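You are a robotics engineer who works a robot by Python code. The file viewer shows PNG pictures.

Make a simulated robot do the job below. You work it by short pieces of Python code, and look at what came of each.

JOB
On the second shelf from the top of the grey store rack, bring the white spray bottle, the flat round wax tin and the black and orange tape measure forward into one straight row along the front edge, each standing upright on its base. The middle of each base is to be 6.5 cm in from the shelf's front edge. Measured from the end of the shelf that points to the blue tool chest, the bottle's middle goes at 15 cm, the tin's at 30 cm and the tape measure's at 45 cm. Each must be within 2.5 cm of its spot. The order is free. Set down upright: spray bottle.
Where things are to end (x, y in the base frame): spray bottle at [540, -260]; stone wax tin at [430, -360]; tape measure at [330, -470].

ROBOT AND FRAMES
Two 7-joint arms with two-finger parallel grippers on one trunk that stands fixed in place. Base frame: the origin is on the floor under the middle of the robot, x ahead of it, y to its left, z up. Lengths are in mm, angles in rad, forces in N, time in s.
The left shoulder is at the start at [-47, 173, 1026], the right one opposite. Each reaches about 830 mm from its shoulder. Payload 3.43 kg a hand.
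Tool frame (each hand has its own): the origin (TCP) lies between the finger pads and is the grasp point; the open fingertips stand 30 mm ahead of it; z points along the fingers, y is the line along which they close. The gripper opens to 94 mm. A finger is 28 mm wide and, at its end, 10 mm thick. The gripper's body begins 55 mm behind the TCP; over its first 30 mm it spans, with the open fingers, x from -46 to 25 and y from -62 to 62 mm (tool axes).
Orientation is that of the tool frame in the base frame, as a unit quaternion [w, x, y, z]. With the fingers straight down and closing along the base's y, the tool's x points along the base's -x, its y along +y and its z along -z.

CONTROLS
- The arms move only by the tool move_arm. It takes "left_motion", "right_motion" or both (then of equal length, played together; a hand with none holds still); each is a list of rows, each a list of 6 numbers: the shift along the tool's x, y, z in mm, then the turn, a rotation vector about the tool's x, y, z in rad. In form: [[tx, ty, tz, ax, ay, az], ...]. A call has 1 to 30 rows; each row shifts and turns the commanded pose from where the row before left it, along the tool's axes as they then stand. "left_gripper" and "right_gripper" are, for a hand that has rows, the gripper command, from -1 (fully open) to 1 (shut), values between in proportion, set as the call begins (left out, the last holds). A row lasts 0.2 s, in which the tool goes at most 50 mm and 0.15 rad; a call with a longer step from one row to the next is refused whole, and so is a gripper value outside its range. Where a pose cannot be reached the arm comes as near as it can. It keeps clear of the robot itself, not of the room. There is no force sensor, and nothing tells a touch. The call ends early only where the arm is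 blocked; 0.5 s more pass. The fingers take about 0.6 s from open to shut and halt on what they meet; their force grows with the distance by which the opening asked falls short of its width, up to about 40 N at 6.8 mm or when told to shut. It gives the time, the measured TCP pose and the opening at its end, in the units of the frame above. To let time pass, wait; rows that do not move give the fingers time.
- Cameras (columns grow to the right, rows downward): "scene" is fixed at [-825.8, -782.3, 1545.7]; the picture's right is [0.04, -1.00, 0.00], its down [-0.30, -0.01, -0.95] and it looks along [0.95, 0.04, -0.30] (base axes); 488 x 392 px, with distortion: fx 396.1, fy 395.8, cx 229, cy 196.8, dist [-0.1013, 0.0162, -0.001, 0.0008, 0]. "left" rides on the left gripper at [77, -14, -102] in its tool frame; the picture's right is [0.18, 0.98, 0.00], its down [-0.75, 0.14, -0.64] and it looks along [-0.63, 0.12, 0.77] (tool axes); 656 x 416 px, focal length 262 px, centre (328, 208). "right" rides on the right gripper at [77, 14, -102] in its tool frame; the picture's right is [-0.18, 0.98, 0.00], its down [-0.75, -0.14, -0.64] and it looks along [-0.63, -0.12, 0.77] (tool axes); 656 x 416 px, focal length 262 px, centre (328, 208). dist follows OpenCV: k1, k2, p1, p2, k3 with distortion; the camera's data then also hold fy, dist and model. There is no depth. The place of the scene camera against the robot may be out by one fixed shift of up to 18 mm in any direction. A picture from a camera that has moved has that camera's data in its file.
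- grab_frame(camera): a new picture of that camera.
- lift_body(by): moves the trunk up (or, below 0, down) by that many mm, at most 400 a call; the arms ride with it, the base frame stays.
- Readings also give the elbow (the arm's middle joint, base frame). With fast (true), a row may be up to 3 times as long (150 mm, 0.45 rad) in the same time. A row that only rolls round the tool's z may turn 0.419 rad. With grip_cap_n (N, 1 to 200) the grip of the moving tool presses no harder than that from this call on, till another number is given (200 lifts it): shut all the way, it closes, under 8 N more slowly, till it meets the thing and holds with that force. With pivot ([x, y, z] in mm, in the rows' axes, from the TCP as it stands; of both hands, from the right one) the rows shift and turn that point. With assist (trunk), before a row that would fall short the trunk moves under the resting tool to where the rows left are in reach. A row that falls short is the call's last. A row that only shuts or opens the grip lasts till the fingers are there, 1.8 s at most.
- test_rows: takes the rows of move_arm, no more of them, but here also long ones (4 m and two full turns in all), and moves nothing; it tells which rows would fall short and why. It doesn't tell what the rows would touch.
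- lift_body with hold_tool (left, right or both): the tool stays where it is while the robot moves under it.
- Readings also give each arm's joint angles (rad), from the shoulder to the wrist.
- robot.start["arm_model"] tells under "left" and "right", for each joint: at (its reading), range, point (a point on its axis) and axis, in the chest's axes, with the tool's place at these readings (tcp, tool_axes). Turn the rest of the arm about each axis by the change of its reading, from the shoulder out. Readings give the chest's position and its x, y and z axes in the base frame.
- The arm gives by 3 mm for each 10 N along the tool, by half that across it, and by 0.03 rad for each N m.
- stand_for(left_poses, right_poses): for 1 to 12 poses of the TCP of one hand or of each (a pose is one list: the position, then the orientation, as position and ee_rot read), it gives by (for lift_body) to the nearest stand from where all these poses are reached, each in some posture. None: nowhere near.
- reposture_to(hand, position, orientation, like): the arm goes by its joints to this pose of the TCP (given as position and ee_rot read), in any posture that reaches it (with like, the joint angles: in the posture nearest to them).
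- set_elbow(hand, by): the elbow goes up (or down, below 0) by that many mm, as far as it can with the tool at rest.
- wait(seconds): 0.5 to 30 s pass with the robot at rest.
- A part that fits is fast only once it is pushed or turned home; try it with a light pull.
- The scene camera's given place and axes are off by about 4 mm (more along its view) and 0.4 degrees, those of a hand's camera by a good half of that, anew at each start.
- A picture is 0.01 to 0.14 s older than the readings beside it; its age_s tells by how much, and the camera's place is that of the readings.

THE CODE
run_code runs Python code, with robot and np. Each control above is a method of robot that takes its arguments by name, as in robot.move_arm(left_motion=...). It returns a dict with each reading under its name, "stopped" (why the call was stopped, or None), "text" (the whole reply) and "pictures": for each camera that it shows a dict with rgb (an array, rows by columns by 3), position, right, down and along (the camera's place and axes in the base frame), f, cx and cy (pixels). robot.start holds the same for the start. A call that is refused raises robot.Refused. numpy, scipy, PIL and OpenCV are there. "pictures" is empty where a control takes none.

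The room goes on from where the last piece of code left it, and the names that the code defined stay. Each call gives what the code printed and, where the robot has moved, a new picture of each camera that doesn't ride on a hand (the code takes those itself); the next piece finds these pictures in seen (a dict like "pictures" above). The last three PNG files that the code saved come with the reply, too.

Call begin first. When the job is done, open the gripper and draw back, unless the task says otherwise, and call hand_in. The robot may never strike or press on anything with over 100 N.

Request:
begin()

```text
The code runs in /workdir/runs/start0.
t: 0.0
left_position: [294.6, -10.9, 1276.9]
left_ee_rot: [0.004, -0.002, 1.0, -0.001]
left_finger_gap: 94.0
left_joint angles: [-1.276, 0.539, -0.866, 0.803, 0.038, 2.011, 0.471]
left_elbow: [70.5, 104.8, 1321.0]
right_position: [206.4, -299.8, 1275.7]
right_ee_rot: [-0.001, 0.0, 1.0, 0.0]
right_finger_gap: 94.1
right_joint angles: [0.386, -0.271, 0.386, 1.304, -0.265, 1.946, -0.143]
right_elbow: [-54.3, -252.0, 1339.2]
trunk travel left (down, up): [-301.0, 35.0]
chest position: [-75.8, -0.1, 1028.3]
chest axes: [[0.9925, 0.0002, -0.1221], [-0.0002, 1.0, 0.0], [0.1221, 0.0, 0.9925]]
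at 0 s; pictures: scene
```

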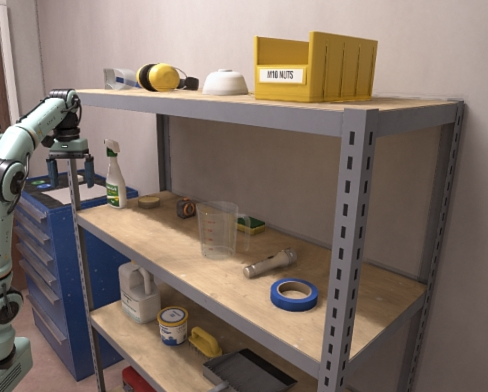

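```python
from PIL import Image
import cv2, json
print({k:v for k,v in robot.start.items() if k not in('pictures','text','arm_model')})
print(robot.start['arm_model'])
P={}
for c in ['scene','left','right']:
    r=robot.grab_frame(camera=c)
    p=r['pictures'][c]; P[c]=p
    print(c,{k:v for k,v in p.items() if k!='rgb'})
    im=Image.fromarray(p['rgb'])
    s=3 if c=='scene' else 2
    im.resize((im.width*s,im.height*s),Image.LANCZOS).save(c+'.png')
```

```text
{'stopped': None, 't': 0.0, 'left_position': [294.6, -10.9, 1276.9], 'left_ee_rot': [0.004, -0.002, 1.0, -0.001], 'left_finger_gap': 94.0, 'left_joint angles': [-1.276, 0.539, -0.866, 0.803, 0.038, 2.011, 0.471], 'left_elbow': [70.5, 104.8, 1321.0], 'right_position': [206.4, -299.8, 1275.7], 'right_ee_rot': [-0.001, 0.0, 1.0, 0.0], 'right_finger_gap': 94.1, 'right_joint angles': [0.386, -0.271, 0.386, 1.304, -0.265, 1.946, -0.143], 'right_elbow': [-54.3, -252.0, 1339.2], 'trunk travel left (down, up)': [-301.0, 35.0], 'chest position': [-75.8, -0.1, 1028.3], 'chest axes': [[0.9925, 0.0002, -0.1221], [-0.0002, 1.0, 0.0], [0.1221, 0.0, 0.9925]]}
{'left': {'at': [-1.27514, 0.53931, -0.86516, 0.80303, 0.0384, 2.00992, 0.47054], 'range': [[-2.25147, 2.25147], [-1.46608, 2.05949], [-2.56563, 2.56563], [0.03491, 2.56563], [-2.86234, 2.86234], [-2.00713, 2.00713], [-3.00197, 3.00197]], 'point': [[30.0, 119.2, -148.5], [30.0, 173.4, 0.0], [44.5, 157.3, 94.3], [109.8, 105.1, 306.9], [162.6, 72.0, 387.2], [313.3, -10.6, 494.1], [322.4, -10.9, 424.7]], 'axis': [[0.0, 0.3429, 0.9394], [0.9566, 0.2737, -0.0999], [-0.1496, 0.1672, -0.9745], [0.4301, 0.8985, 0.0881], [-0.7445, 0.4082, -0.5284], [0.4494, 0.8916, 0.0557], [-0.1305, 0.0039, 0.9915]], 'slides': [False, False, False, False, False, False, False], 'tcp': [340.0, -11.4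, 290.8], 'tool_axes': [[-0.9915, -0.0007, -0.1305], [-0.0002, 1.0, -0.0039], [0.1305, -0.0039, -0.9915]]}, 'right': {'at': [0.38589, -0.26965, 0.38589, 1.30359, -0.26442, 1.94534, -0.14294], 'range': [[-2.25147, 2.25147], [-1.46608, 2.05949], [-2.56563, 2.56563], [0.03491, 2.56563], [-2.86234, 2.86234], [-2.00713, 2.00713], [-3.00197, 3.00197]], 'point': [[30.0, -119.2, -148.5], [30.0, -173.4, 0.0], [6.1, -196.3, 90.9], [-15.2, -252.2, 311.4], [50.1, -272.2, 386.7], [226.0, -299.1, 483.0], [234.6, -299.0, 413.5]], 'axis': [[0.0, 0.3429, -0.9394], [0.3764, 0.8703, 0.3177], [-0.2468, -0.2363, 0.9398], [0.0125, 0.9689, 0.2469], [0.8694, -0.1325, 0.4759], [0.1412, 0.9898, 0.0177], [0.1225, 0.0003, -0.9925]], 'slides': [False, False, False, False, False, False, False], 'tcp': [251.1, -299.0, 279.5], 'tool_axes': [[-0.9925, -0.0001, -0.1225], [-0.0001, 1.0, 0.0002], [0.1225, 0.0003, -0.9925]]}}
scene {'position': array([-825.8, -782.3, 1545.7]), 'right': array([ 0.0367, -0.9993,  0.    ]), 'down': array([-0.2984, -0.0109, -0.9544]), 'along': array([ 0.9537,  0.035 , -0.2986]), 'f': 396.1, 'cx': 229.0, 'cy': 196.8, 'fy': 395.8, 'dist': array([-0.1013,  0.0162, -0.001 ,  0.0008,  0.    ]), 'model': 'radial', 'age_s': 0.1}
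left {'position': array([ 219.9,  -24.9, 1378.3]), 'right': array([-0.1832,  0.983 , -0.0055]), 'down': array([0.7471, 0.1429, 0.6491]), 'along': array([ 0.6389,  0.1148, -0.7607]), 'f': 261.6, 'cx': 328.0, 'cy': 208.0, 'age_s': 0.04}
right {'position': array([ 129.3, -284.7, 1378.6]), 'right': array([1.836e-01, 9.830e-01, 5.000e-04]), 'down': array([ 0.7544, -0.1413,  0.6411]), 'along': array([ 0.6303, -0.1173, -0.7675]), 'f': 261.6, 'cx': 328.0, 'cy': 208.0, 'age_s': 0.047}
at 0 s; pictures: scene.png, left.png, right.png
```

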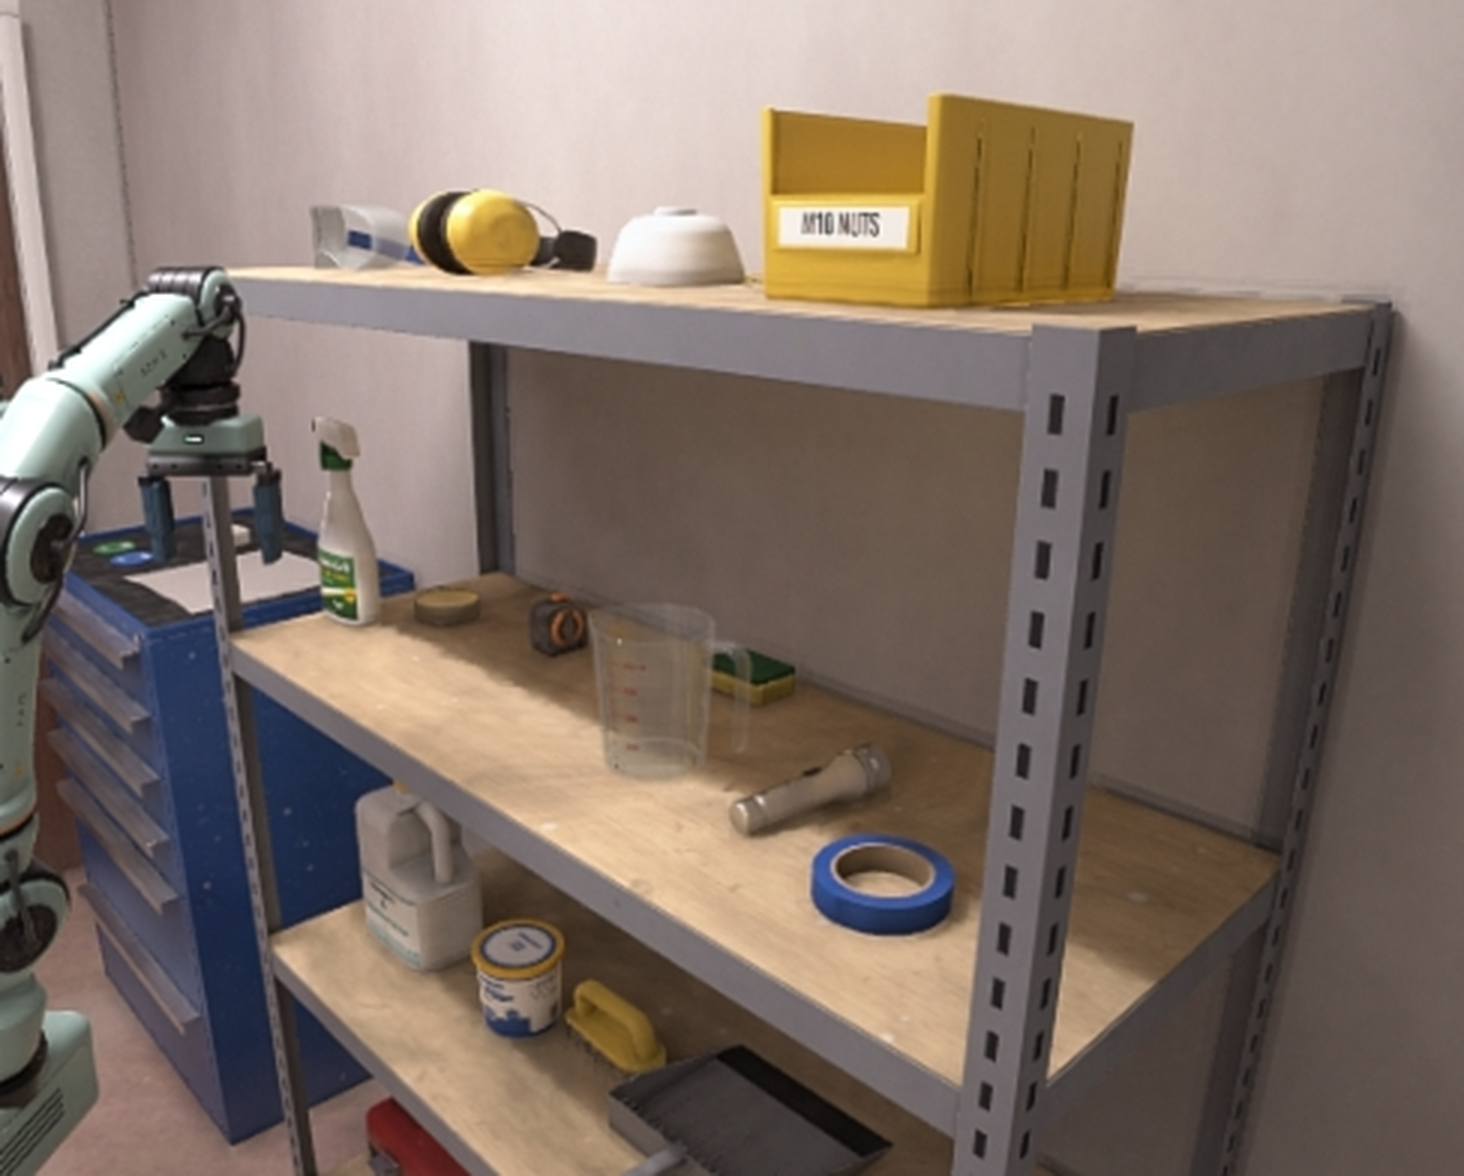

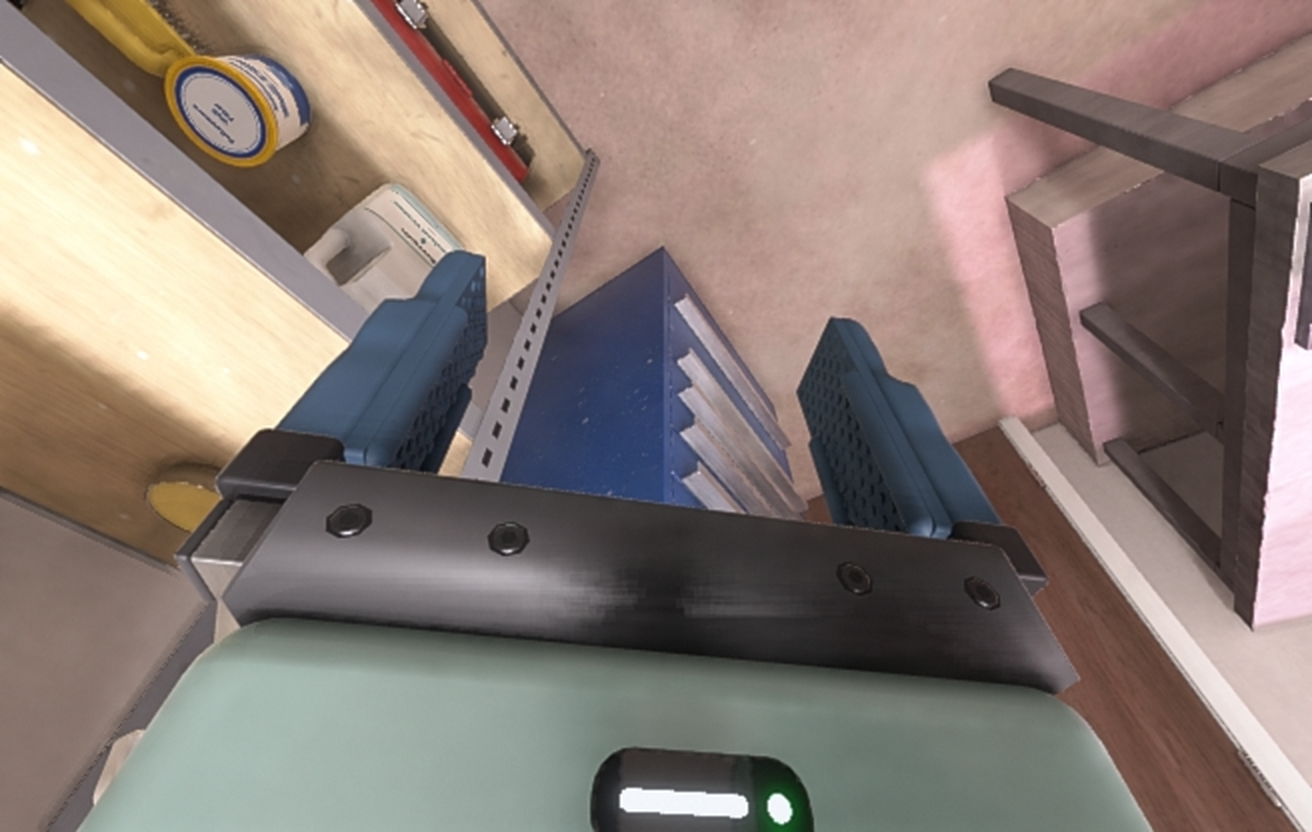

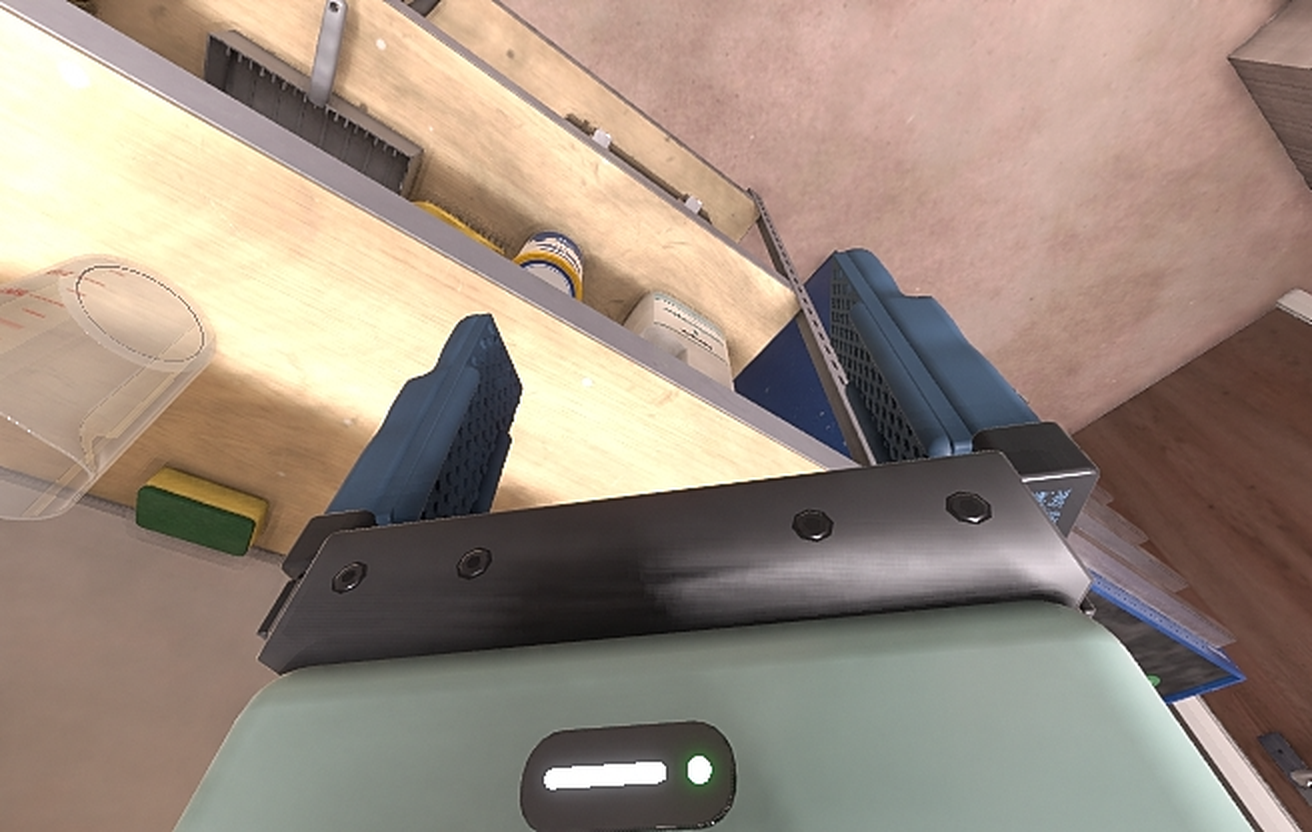

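```python
from scipy.spatial.transform import Rotation as Rot
np.set_printoptions(precision=1,suppress=True)
def ray(p,u,v):
    if 'dist' in p:
        K=np.array([[p['f'],0,p['cx']],[0,p.get('fy',p['f']),p['cy']],[0,0,1.]])
        x,y=cv2.undistortPoints(np.array([[[u,v]]],float),K,np.array(p['dist'],float))[0,0]
    else:
        x,y=(u-p['cx'])/p['f'],(v-p['cy'])/p['f']
    d=x*np.array(p['right'])+y*np.array(p['down'])+np.array(p['along'])
    return np.array(p['position'],float),d/np.linalg.norm(d)
def proj(p,X):
    X=np.atleast_2d(X)-p['position']
    x=X@p['right']/(X@p['along']); y=X@p['down']/(X@p['along'])
    if 'dist' in p:
        k1,k2,p1,p2,k3=p['dist']; r2=x*x+y*y; s=1+k1*r2+k2*r2*r2+k3*r2**3
        x,y=x*s+2*p1*x*y+p2*(r2+2*x*x), y*s+p1*(r2+2*y*y)+2*p2*x*y
    return np.stack([p['f']*x+p['cx'],p.get('fy',p['f'])*y+p['cy']],1)
def onz(p,u,v,z):
    o,d=ray(p,u,v); return o+d*(z-o[2])/d[2]
def tri(obs):
    A=np.zeros((3,3));b=np.zeros(3)
    for p,u,v in obs:
        o,d=ray(p,u,v);M=np.eye(3)-np.outer(d,d);A+=M;b+=M@o
    X=np.linalg.solve(A,b)
    return X,[proj(p,X)[0]-[u,v] for p,u,v in obs]
def S(c,u,v):
    s=3 if c=='scene' else 2
    return (P[c],(u+.5)/s-.5,(v+.5)/s-.5)
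print('white spot',tri([S('scene',549,827),S('right',73,72)]))
print('spot2',tri([S('left',30,146),S('right',587,382)]))
print('sponge',tri([S('scene',750,665),S('right',192,520)]))
print('tin',tri([S('scene',447,598),S('left',195,508)]))
for z in (1020,1040,1060,1080):
    print(z,[onz(*S('scene',u,v),z)[:2] for u,v in [(232,640),(960,1090),(1280,855),(500,573)]])
    print('  R',[onz(*S('right',u,v),z)[:2] for u,v in [(30,0),(830,468)]],'L',[onz(*S('left',u,v),z)[:2] for u,v in [(0,60),(350,342)]])
```

```text
white spot (array([ 110.1, -620.8, 1027.5]), [array([-1.2,  1.2]), array([-2.7,  2.9])])
spot2 (array([ 370.2, -388. , 1029.4]), [array([ 0.3, -0.7]), array([-0. ,  0.5])])
sponge (array([ 444.9, -804.9, 1056. ]), [array([-0.5,  1.2]), array([-1.5,  2.2])])
tin (array([ 695.9, -396.8, 1053.1]), [array([-0.2,  0.7]), array([-1.1,  1.3])])
1020 [array([ 614. , -123.2]), array([-207.9, -933.3]), array([   92.9, -1270.6]), array([ 938.6, -423.4])]
  R [array([  76. , -616.2]), array([ 519.1, -185.5])] L [array([ 327.7, -389.2]), array([ 489.6, -227.8])]
1040 [array([ 559.2, -148.2]), array([-231.4, -927.6]), array([   58., -1252.]), array([ 871.5, -437.1])]
  R [array([  79. , -597.7]), array([ 497.3, -191.1])] L [array([ 321.6, -368.8]), array([ 474.6, -216.5])]
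1060 [array([ 504.4, -173.3]), array([-254.9, -921.9]), array([   23. , -1233.4]), array([ 804.4, -450.7])]
  R [array([  81.9, -579.2]), array([ 475.6, -196.6])] L [array([ 315.6, -348.5]), array([ 459.5, -205.2])]
1080 [array([ 449.7, -198.4]), array([-278.4, -916.1]), array([  -11.9, -1214.8]), array([ 737.2, -464.4])]
  R [array([  84.9, -560.7]), array([ 453.9, -202.1])] L [array([ 309.6, -328.2]), array([ 444.5, -193.9])]
at 0 s; pictures: none, as the robot has not moved
```

```python
# rack frame first guess
ea=np.array([-1,-1,0])/2**.5; eb=np.array([1,-1,0])/2**.5; ez=np.array([0,0,1.])
O=np.array([540,-260,0.])-150*ea-65*eb
def toR(X): X=np.asarray(X,float)-O; return np.stack([X@ea,X@eb,X@ez],-1)
def toB(a,b,z): return O+a*ea+b*eb+z*ez
def onb(p,u,v,b):
    o,d=ray(p,u,v); return o+d*(b-(o-O)@eb)/(d@eb)
print(O)
for n,(u,v) in dict(topR=(1030,335),beamR=(1025,410),topL=(240,277),beamL=(245,315),sh=(960,1088),shb=(955,1140),shL=(232,640),shLb=(235,672),low=(272,937)).items():
    print(n,toR(onb(*S('scene',u,v),0)))
for n,(u,v) in dict(bottle=(352,617),tin=(447,612),tape=(557,645),jug=(655,760),sponge=(750,692),torch1=(742,825),torch2=(870,785),roll=(880,905),backL=(500,573),backR=(1280,855)).items():
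    X=onz(*S('scene',u,v),1025);print(n,X,toR(X))
print('bottle top',toR(onb(*S('scene',335,418),150)))
AM=robot.start['arm_model']
def fk(h,q,chest=None,axes=None):
    m=AM[h]; R=np.eye(3); t=np.zeros(3); pts=[];axs=[]
    for i in range(7):
        p=np.array(m['point'][i]);a=np.array(m['axis'][i]);a=a/np.linalg.norm(a)
        pts.append(R@p+t);axs.append(R@a)
        Ri=Rot.from_rotvec(a*(q[i]-m['at'][i])).as_matrix()
        t=R@(p-Ri@p)+t; R=R@Ri
    tcp=R@np.array(m['tcp'])+t; Rt=R@np.array(m['tool_axes']).T
    C=np.array(st['chest axes'] if axes is None else axes).T; c=np.array(st['chest position'] if chest is None else chest)
    return C@tcp+c, C@Rt, np.array(pts)@C.T+c, np.array(axs)@C.T
st=robot.start
print(fk('right',st['right_joint angles']))
```

```text
[ 600.1 -108.     0. ]
topR [1163.8    0.  1492.9]
beamR [1164.1   -0.  1455.3]
topL [ 200.1    0.  1494.7]
beamL [ 204.3    0.  1454.2]
sh [1162.3    0.  1033.4]
shb [1162.7    0.   992. ]
shL [  56.2    0.  1039.6]
shLb [ 52.7   0.  994.7]
low [ 56.6   0.  597.1]
bottle [ 701.1 -260.9 1025. ] [  36.7  179.6 1025. ]
tin [ 728.4 -388.5 1025. ] [ 107.7  289.  1025. ]
tape [ 600.5 -561.6 1025. ] [ 320.5  321.  1025. ]
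jug [ 265.  -708.9 1025. ] [ 661.8  188.  1025. ]
sponge [ 450.4 -807.1 1025. ] [ 600.2  388.6 1025. ]
torch1 [ 132.1 -795.9 1025. ] [ 817.3  155.5 1025. ]
torch2 [ 215.9 -920.3 1025. ] [ 846.   302.7 1025. ]
roll [   2.4 -905.5 1025. ] [ 986.6  141.3 1025. ]
backL [ 921.8 -426.8 1025. ] [  -2.  453. 1025.]
backR [   84.2 -1265.9  1025. ] [1183.6  454.  1025. ]
bottle top [  96.9  150.  1311.7]
(array([ 207.1, -299.1, 1275.3]), array([[-1.,  0.,  0.],
       [ 0.,  1., -0.],
       [-0., -0., -1.]]), array([[ -64.1, -119.3,  877.3],
       [ -46. , -173.5, 1024.6],
       [ -58.7, -196.3, 1117.8],
       [ -53.2, -252.1, 1339.3],
       [  20.7, -272.1, 1406.1],
       [ 207. , -299. , 1480.3],
       [ 207.1, -298.9, 1410.3]]), array([[-0.1,  0.3, -0.9],
       [ 0.4,  0.9,  0.3],
       [-0.1, -0.2,  1. ],
       [ 0. ,  1. ,  0.2],
       [ 0.9, -0.1,  0.4],
       [ 0.1,  1. , -0. ],
       [ 0. , -0. , -1. ]]))
at 0 s; pictures: none, as the robot has not moved
```

```python
from scipy.optimize import least_squares
def q2R(q): return Rot.from_quat([q[1],q[2],q[3],q[0]]).as_matrix()
def R2q(R):
    x,y,z,w=Rot.from_matrix(R).as_quat(); return [float(w),float(x),float(y),float(z)]
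def ori(yaw,pitch,up=True,roll=0):
    y,p=np.radians([yaw,pitch])
    z=np.array([np.cos(y)*np.cos(p),np.sin(y)*np.cos(p),-np.sin(p)])
    x=np.array([np.cos(y)*np.sin(p),np.sin(y)*np.sin(p),np.cos(p)])*(1 if up else -1)
    return np.stack([x,np.cross(z,x),z],1)@Rot.from_rotvec([0,0,np.radians(roll)]).as_matrix()
def upd(r):
    global st
    st=dict(st); st.update({k:v for k,v in r.items() if k not in('pictures',)})
    return r
def pose(h): return np.array(st[h+'_position'],float),q2R(st[h+'_ee_rot'])
def rows_to(p0,R0,p1,R1,step=30,ang=0.12):
    rv=Rot.from_matrix(R0.T@R1).as_rotvec()
    n=max(1,int(np.ceil(max(np.linalg.norm(p1-p0)/step,np.linalg.norm(rv)/ang))))
    rows=[];R=R0
    for i in range(n):
        rows.append([float(v) for v in np.r_[R.T@(p1-p0)/n,rv/n]]); R=R@Rot.from_rotvec(rv/n).as_matrix()
    return rows
def path_rows(h,wps,step=30,ang=0.12):
    p,R=pose(h);rows=[]
    for p1,R1 in wps:
        p1=np.array(p if p1 is None else p1,float);R1=R if R1 is None else R1
        rows+=rows_to(p,R,p1,R1,step,ang);p,R=p1,R1
    return rows
def rep(h):
    p,R=pose(h)
    print(h,'t',st['t'],'pos',p,'rack',toR(p),'yaw/pitch',np.degrees([np.arctan2(R[1,2],R[0,2]),-np.arcsin(R[2,2])]),'yz %.3f'%R[2,1],'gap',st[h+'_finger_gap'],'\n   q',st[h+'_joint angles'],'elbow rack',toR(st[h+'_elbow']),'chest',st['chest position'],'stopped',st['stopped'])
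def go(h,wps,step=30,ang=0.12,grip=None,**kw):
    rows=path_rows(h,wps,step,ang)
    for i in range(0,len(rows),30):
        a={h+'_motion':rows[i:i+30]}
        if grip is not None:a[h+'_gripper']=grip
        r=upd(robot.move_arm(**a,**kw))
        if r['stopped']: print('STOP',r['text']);break
    rep(h);return r
def test(h,wps):
    r=robot.test_rows(**{h+'_motion':path_rows(h,wps,1000,1.0)});print(r['text']);return r
def ik(h,p,R,q0,w=0.5,**kw):
    rg=np.array(AM[h]['range']);q0=np.clip(np.array(q0,float),rg[:,0]+.03,rg[:,1]-.03)
    def f(q):
        t,Rt,_,_=fk(h,q,**kw);return np.r_[t-p,300*Rot.from_matrix(R.T@Rt).as_rotvec(),w*(q-q0)]
    s=least_squares(f,q0,bounds=(rg[:,0]+.02,rg[:,1]-.02))
    return s.x,np.linalg.norm(s.fun[:6])
LOG=[]
def snap(c,name=None,s=2):
    p=robot.grab_frame(camera=c)['pictures'][c];LOG.append(p)
    im=Image.fromarray(p['rgb']);im.resize((im.width*s,im.height*s),Image.LANCZOS).save((name or c)+'.png')
    print('snap',c,'#',len(LOG)-1);return p
np.set_printoptions(precision=2,suppress=True)
rng=np.random.default_rng(0)
def sols(h,p,R,n=12):
    rg=np.array(AM[h]['range']);out=[]
    for i in range(n):
        q,e=ik(h,p,R,rng.uniform(rg[:,0],rg[:,1])*.7)
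        out.append((e,q))
    out.sort(key=lambda x:x[0])
    for e,q in out[:5]: print('  e %.1f'%e,q,'elbow',toR(fk(h,q)[2][3]).round())
for nm,p,R in [('look',toB(300,-60,1220),ori(-35,10)),('bottle',toB(45,170,1130),ori(-15,0)),('tin',toB(115,280,1045),ori(-20,25)),('tin40',toB(115,280,1045),ori(-20,40)),('tape',toB(325,312,1065),ori(-35,30)),('tapeT',toB(450,65,1065),ori(-45,30)),('tinT',toB(300,65,1045),ori(-25,35))]:
    print(nm,p, robot.stand_for(right_poses=[list(map(float,p))+R2q(R)])['text']);sols('right',p,R,8)
```

```text
look [ 345.55 -277.68 1220.  ] by: 0.0
  e 0.0 [ 0.54 -0.49  0.71  2.28 -1.83  0.74 -1.14] elbow [ 560. -437. 1343.]
  e 0.0 [ 0.3  -0.41  0.57  2.28 -1.84  0.87 -1.19] elbow [ 583. -405. 1339.]
  e 0.0 [-0.02 -0.35  0.34  2.28 -1.87  1.01 -1.24] elbow [ 603. -371. 1331.]
  e 0.0 [ 0.52 -0.48  0.7   2.28 -1.83  0.75 -1.15] elbow [ 562. -434. 1343.]
  e 0.0 [-0.24 -0.33  0.17  2.28  1.26 -1.09  1.87] elbow [ 612. -351. 1324.]
bottle [ 688.49 -260.   1130.  ] by: 0.0
  e 0.0 [ 0.39  0.8   0.83  1.23  0.41 -0.74  1.85] elbow [ 418. -131. 1165.]
  e 0.0 [-0.68  1.2  -1.6   1.23 -0.16 -0.37 -2.  ] elbow [ 231. -294. 1157.]
  e 0.0 [ 0.28  0.73  0.59  1.23  0.44 -0.69  2.01] elbow [ 407. -146. 1186.]
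  e 0.0 [ 0.56  1.06  1.38  1.23  0.28 -0.85  1.43] elbow [ 429. -102. 1092.]
  e 0.0 [ 0.57  1.2   1.6   1.23  0.2  -0.88  1.24] elbow [ 423.  -98. 1055.]
tin [ 716.78 -387.28 1045.  ] by: None
  e 0.0 [ 0.41  1.26  1.82  0.54  0.69 -0.81  0.48] elbow [ 377. -113. 1058.]
  e 0.0 [ 0.27  0.97  0.48  0.54 -1.32  0.49 -2.49] elbow [ 374. -127. 1115.]
  e 0.0 [ 0.38  1.33  2.09  0.54  0.48 -0.86  0.39] elbow [ 369. -116. 1047.]
  e 0.0 [ 0.42  1.16  1.43  0.54  1.   -0.73  0.59] elbow [ 384. -113. 1076.]
  e 0.0 [ 0.33  1.01  0.74  0.54  1.58 -0.55  0.67] elbow [ 380. -122. 1107.]
tin40 [ 716.78 -387.28 1045.  ] by: None
  e 25.9 [ 0.17  1.05  0.34  0.23 -0.82  0.8  -2.92] elbow [ 343. -138. 1098.]
  e 25.9 [ 0.21  1.07  0.74  0.23 -1.22  0.84 -2.88] elbow [ 343. -138. 1098.]
  e 26.0 [ 0.03  1.08 -0.88  0.23 -2.68 -0.78  0.05] elbow [ 343. -138. 1098.]
  e 26.0 [ 0.23  1.21  2.08  0.23  0.62 -0.98  0.2 ] elbow [ 343. -138. 1098.]
  e 26.0 [ 0.23  1.09  0.97  0.23  1.69 -0.87  0.27] elbow [ 343. -138. 1098.]
tape [ 590.91 -558.4  1065.  ] by: 0.0
  e 0.0 [ 0.72  0.68  0.69  0.94  1.7  -0.56  0.85] elbow [ 503. -124. 1176.]
  e 0.0 [ 0.75  0.69  0.76  0.94  1.64 -0.59  0.86] elbow [ 507. -122. 1172.]
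  e 0.0 [-0.12  0.9  -1.36  0.94 -1.89 -0.48 -0.57] elbow [ 357. -163. 1174.]
  e 0.0 [ 0.16  0.64 -0.48  0.94 -0.16  0.29 -2.91] elbow [ 429. -151. 1205.]
  e 0.0 [-0.12  0.91 -1.38  0.94  1.28  0.49  2.56] elbow [ 355. -163. 1172.]
tapeT [ 327.87 -472.13 1065.  ] by: 0.0
  e 0.0 [-0.9   1.03 -2.15  2.24  2.04  0.73  1.69] elbow [ 268. -340. 1237.]
  e 0.0 [ 0.6  -0.21  0.15  2.24  0.98 -0.43  2.15] elbow [ 556. -337. 1336.]
  e 0.0 [-0.73 -0.39 -0.91  2.24  1.11 -0.8   1.79] elbow [ 655. -296. 1287.]
  e 0.0 [ 2.07 -0.81  1.04  2.24 -1.03 -0.5  -1.68] elbow [ 322. -355. 1288.]
  e 0.0 [ 0.3  -0.21 -0.11  2.24  1.02 -0.49  2.07] elbow [ 573. -331. 1331.]
tinT [ 433.93 -366.07 1045.  ] by: 0.0
  e 0.0 [ 0.53  0.    0.36  2.08  1.18 -0.38  1.83] elbow [ 535. -277. 1319.]
  e 0.0 [-1.9  -1.25 -1.07  2.08  0.87 -1.62  1.04] elbow [ 623. -109. 1025.]
  e 0.0 [-0.71  0.   -0.88  2.08  1.18 -0.38  1.83] elbow [ 534. -278. 1319.]
  e 0.0 [-1.3   0.27 -1.65  2.08  0.67 -0.14  2.51] elbow [ 466. -315. 1332.]
  e 0.0 [ 0.91  0.    0.74  2.08 -1.96  0.38 -1.31] elbow [ 535. -277. 1319.]
at 0 s; pictures: scene
```

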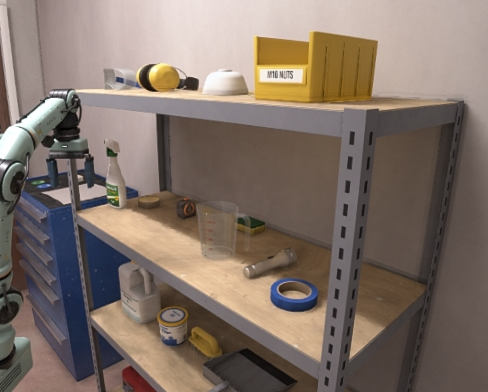

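```python
test('left',[([330,130,1270],None),([390,110,1200],ori(-55,48,False))])
go('left',[([330,130,1270],None),([390,110,1200],ori(-55,48,False))])
snap('left')
```

```text
every row is in reach
left t 3.6 pos [ 392.6  108.5 1200.5] rack [  -6.34 -299.8  1200.5 ] yaw/pitch [-54.86  47.75] yz 0.000 gap 94.0 
   q [-1.134, -0.024, -0.867, 1.576, 0.155, 1.023, -0.874] elbow rack [ 134.3  -683.54 1325.1 ] chest [-75.8, -0.1, 1028.3] stopped None
snap left # 0
at 4 s; pictures: scene, left.png
```

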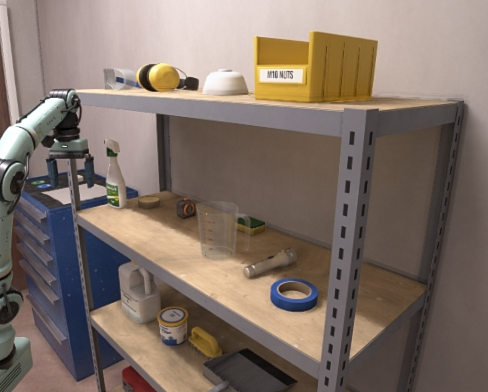

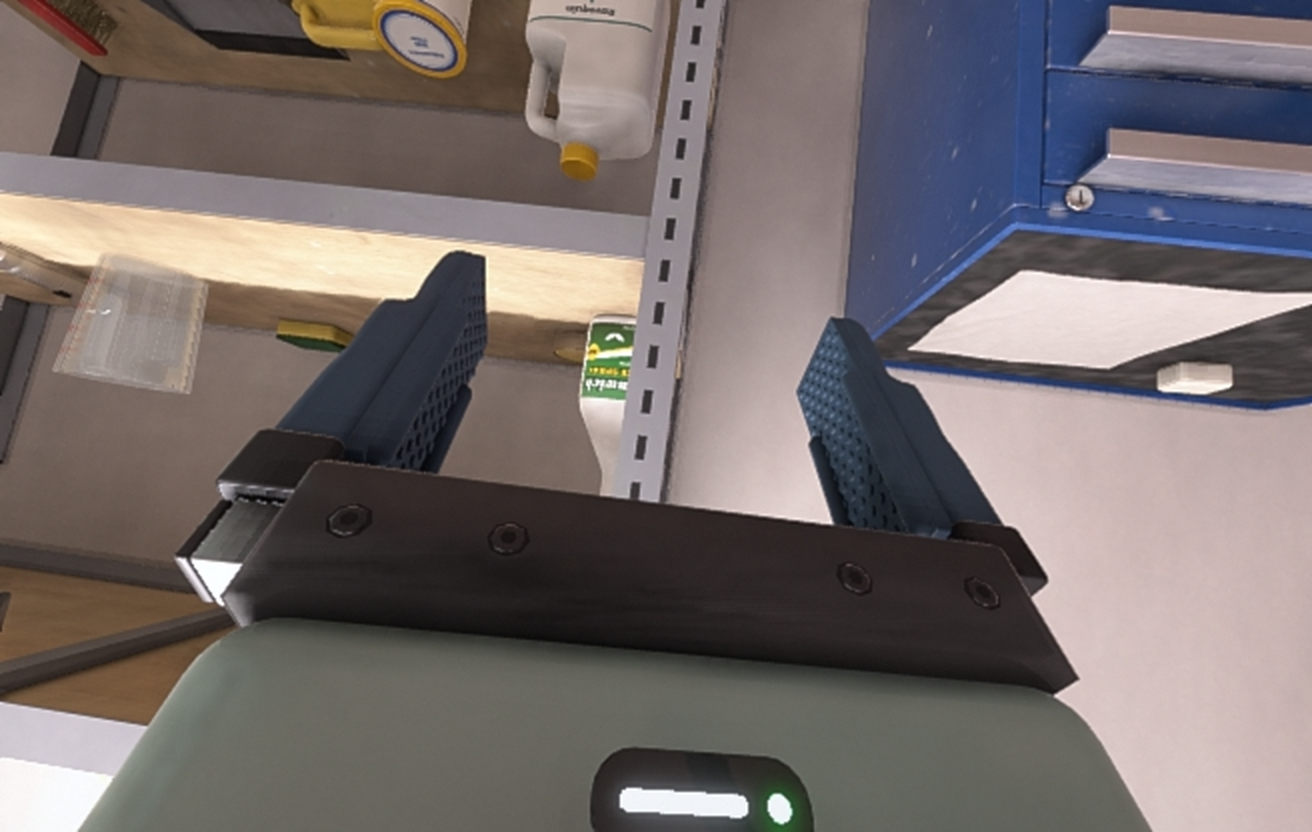

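```python
pv=toB(330,-70,1190)
test('right',[(pv,ori(-30,40,False))])
go('right',[(pv,ori(-30,40,False))])
snap('right')
for s in (1,-1):
    test('right',[(pv,ori(-30,40,False,90*s)),(pv,ori(-30,40,True))])
sols('right',pv,ori(-30,40,True))
```

```text
every row is in reach
right t 6.0 pos [ 319.3 -290.4 1191.2] rack [ 327.55  -69.56 1191.2 ] yaw/pitch [-29.85  39.86] yz 0.005 gap 94.1 
   q [0.688, -0.581, 0.606, 2.079, -0.511, 0.602, 0.67] elbow rack [ 546.19 -464.41 1344.8 ] chest [-75.9, -0.2, 1028.3] stopped None
snap right # 1
right hand would fall short: row 4 (row 4: the arm would meet the robot's body; short by 0.0 mm and 0.279 rad; another posture of the arm reaches the last pose; with assist the robot looks for a place from which the rows are in reach)
every row is in reach
  e 0.0 [-0.31 -0.41  0.04  2.08  2.01 -1.    1.15] elbow [ 638. -358. 1315.]
  e 0.0 [ 0.1  -0.44  0.3   2.08  2.17 -0.84  1.04] elbow [ 612. -399. 1330.]
  e 0.0 [ 0.56 -0.54  0.55  2.08  2.49 -0.65  0.78] elbow [ 564. -450. 1341.]
  e 0.0 [-1.41  1.2  -2.55  2.08  1.17  1.04  2.39] elbow [ 284. -499. 1247.]
  e 0.0 [ 1.31 -0.92  0.7   2.08 -2.51 -0.65 -0.34] elbow [ 401. -520. 1312.]
at 6 s; pictures: scene, right.png
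```

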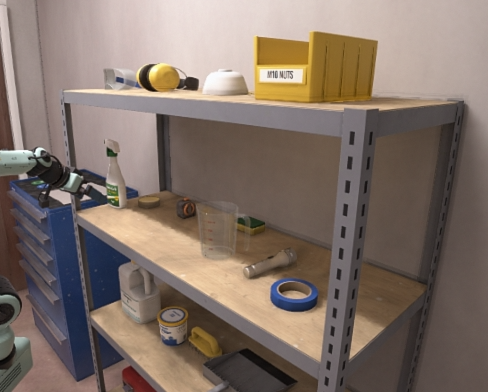

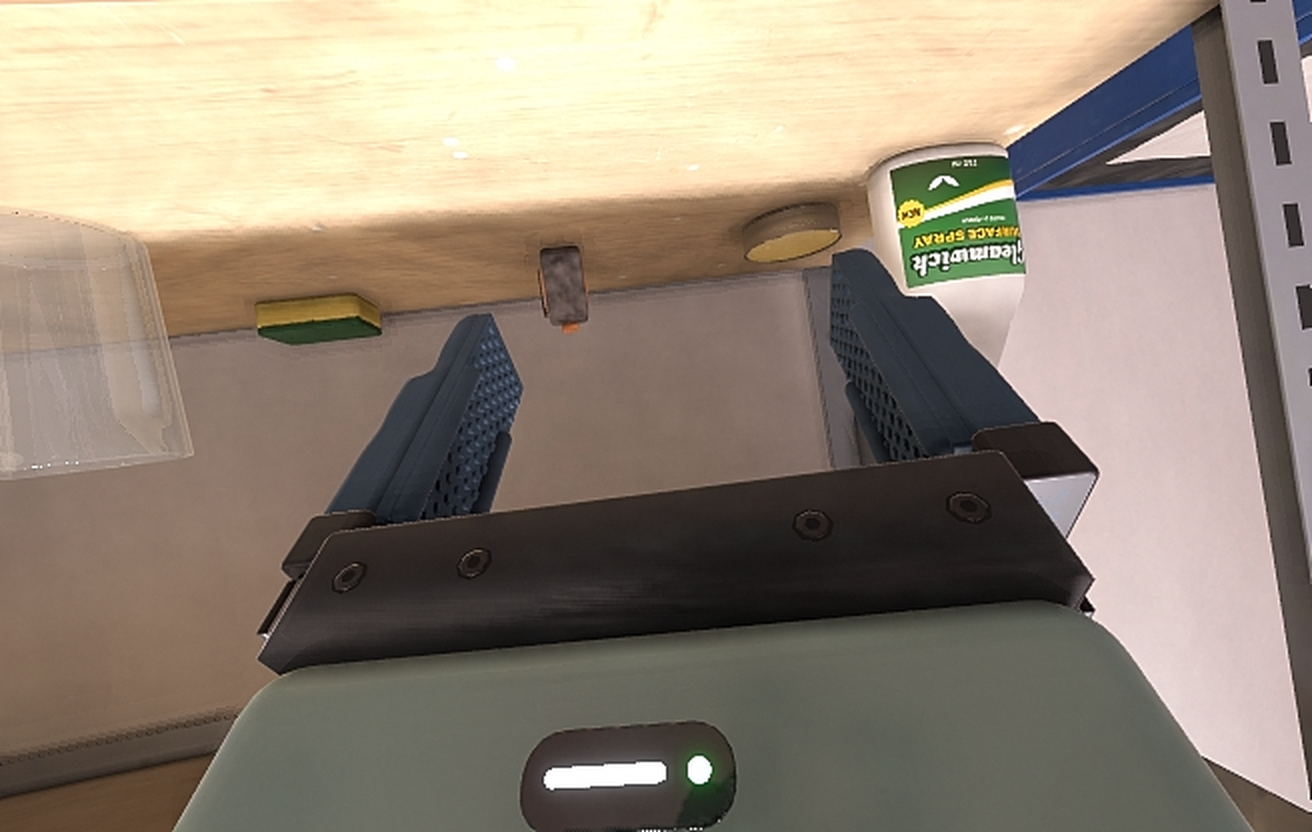

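```python
pv=toB(300,-50,1210);Rv=ori(-25,10)
q1,e=ik('right',pv,Rv,[0.5,-0.3,0.5,2.1,1.0,-0.5,2.0]);print(q1,e)
q0=np.array(st['right_joint angles'])
for s in np.linspace(0,1,7):
    t,R,pts,_=fk('right',q0+(q1-q0)*s);print(toR(t).round(),toR(t+R@[77,14,-102]).round(),toR(pts[5]).round(),toR(pts[3]).round())
```

```text
[ 0.41 -0.49  0.49  2.33  1.03 -0.55  2.13] 0.0005837514853901049
[ 328.  -70. 1189.] [ 348. -197. 1195.] [ 369. -222. 1321.] [ 545. -463. 1342.]
[ 283.  -82. 1188.] [ 294. -209. 1205.] [ 370. -223. 1308.] [ 552. -458. 1342.]
[ 252.  -88. 1199.] [ 256. -211. 1235.] [ 370. -225. 1296.] [ 559. -453. 1341.]
[ 239.  -85. 1215.] [ 244. -200. 1274.] [ 370. -228. 1283.] [ 565. -448. 1341.]
[ 244.  -75. 1227.] [ 258. -176. 1305.] [ 370. -231. 1271.] [ 571. -442. 1340.]
[ 266.  -61. 1226.] [ 294. -148. 1317.] [ 370. -235. 1258.] [ 576. -436. 1340.]
[ 300.  -50. 1210.] [ 343. -127. 1304.] [ 369. -240. 1245.] [ 581. -430. 1339.]
at 6 s; pictures: none, as the robot has not moved
```

```python
r=upd(robot.reposture_to(hand='right',position=[float(v) for v in pv],orientation=R2q(Rv),like=[float(v) for v in q1]));print(r['text']);rep('right')
snap('right')
```

```text
t: 8.8
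left_position: [392.0, 108.4, 1199.7]
left_ee_rot: [0.319, 0.431, 0.828, -0.165]
left_finger_gap: 94.0
left_joint angles: [-1.136, -0.023, -0.866, 1.574, 0.152, 1.025, -0.871]
left_elbow: [21.8, 280.4, 1325.1]
right_position: [353.0, -285.0, 1209.8]
right_ee_rot: [0.139, 0.748, -0.167, 0.627]
right_finger_gap: 94.1
right_joint angles: [0.379, -0.475, 0.471, 2.332, 1.037, -0.571, 2.114]
right_elbow: [-116.2, -221.2, 1338.3]
trunk travel left (down, up): [-301.0, 35.0]
chest position: [-75.8, -0.0, 1028.0]
chest axes: [[0.9925, 0.0, -0.1226], [0.0, 1.0, -0.0001], [0.1226, 0.0001, 0.9925]]
right t 8.8 pos [ 353.  -285.  1209.8] rack [ 299.91  -49.55 1209.8 ] yaw/pitch [-25.09  10.08] yz -0.001 gap 94.1 
   q [0.379, -0.475, 0.471, 2.332, 1.037, -0.571, 2.114] elbow rack [ 586.57 -426.44 1338.3 ] chest [-75.8, -0.0, 1028.0] stopped None
snap right # 2
at 9 s; pictures: scene, right.png
```

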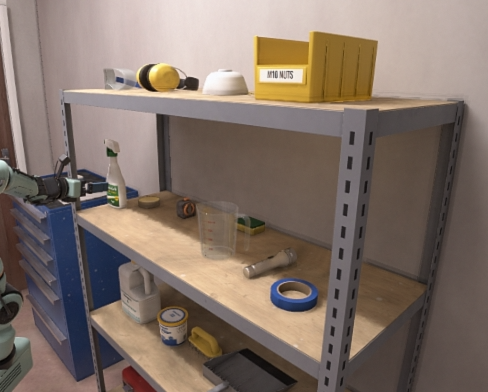

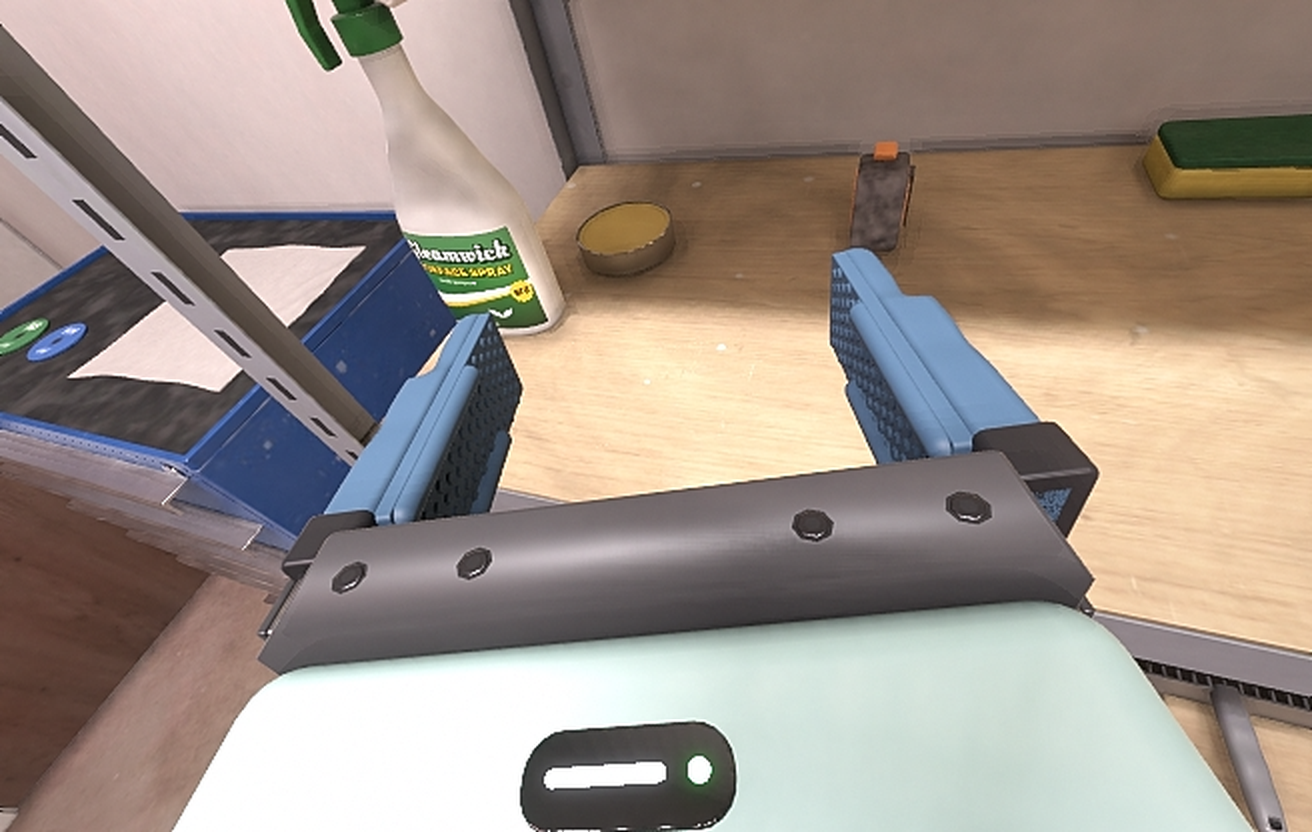

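```python
go('right',[(toB(260,-90,1190),ori(-25,35))]);snap('right','v1')
go('right',[(toB(230,0,1230),ori(-15,-5))]);snap('right','v2')
go('right',[(toB(260,110,1180),ori(-15,25))]);snap('right','v3')
```

```text
right t 10.1 pos [ 352.6 -228.3 1190.4] rack [ 260.1   -89.93 1190.4 ] yaw/pitch [-24.65  35.15] yz -0.001 gap 94.1 
   q [0.333, -0.375, 0.623, 2.079, 2.082, -0.738, 1.206] elbow rack [ 573.98 -400.56 1340.8 ] chest [-75.9, -0.1, 1028.0] stopped None
snap right # 3
right t 12.0 pos [ 438.3 -270.5 1228.6] rack [ 229.34    0.51 1228.6 ] yaw/pitch [-15.29  -5.09] yz 0.002 gap 94.1 
   q [0.386, -0.176, 0.456, 2.199, 0.37, -0.784, 2.555] elbow rack [ 552.98 -335.86 1338.4 ] chest [-75.9, -0.1, 1028.0] stopped None
snap right # 4
right t 13.9 pos [ 494.1 -369.6 1180.9] rack [ 259.96  110.04 1180.9 ] yaw/pitch [-15.15  24.96] yz 0.000 gap 94.1 
   q [0.696, -0.012, 0.564, 1.721, 1.939, -0.216, 0.932] elbow rack [ 534.67 -285.16 1322.5 ] chest [-76.1, -0.0, 1028.0] stopped None
snap right # 5
at 14 s; pictures: scene, v1.png, v2.png, v3.png
```

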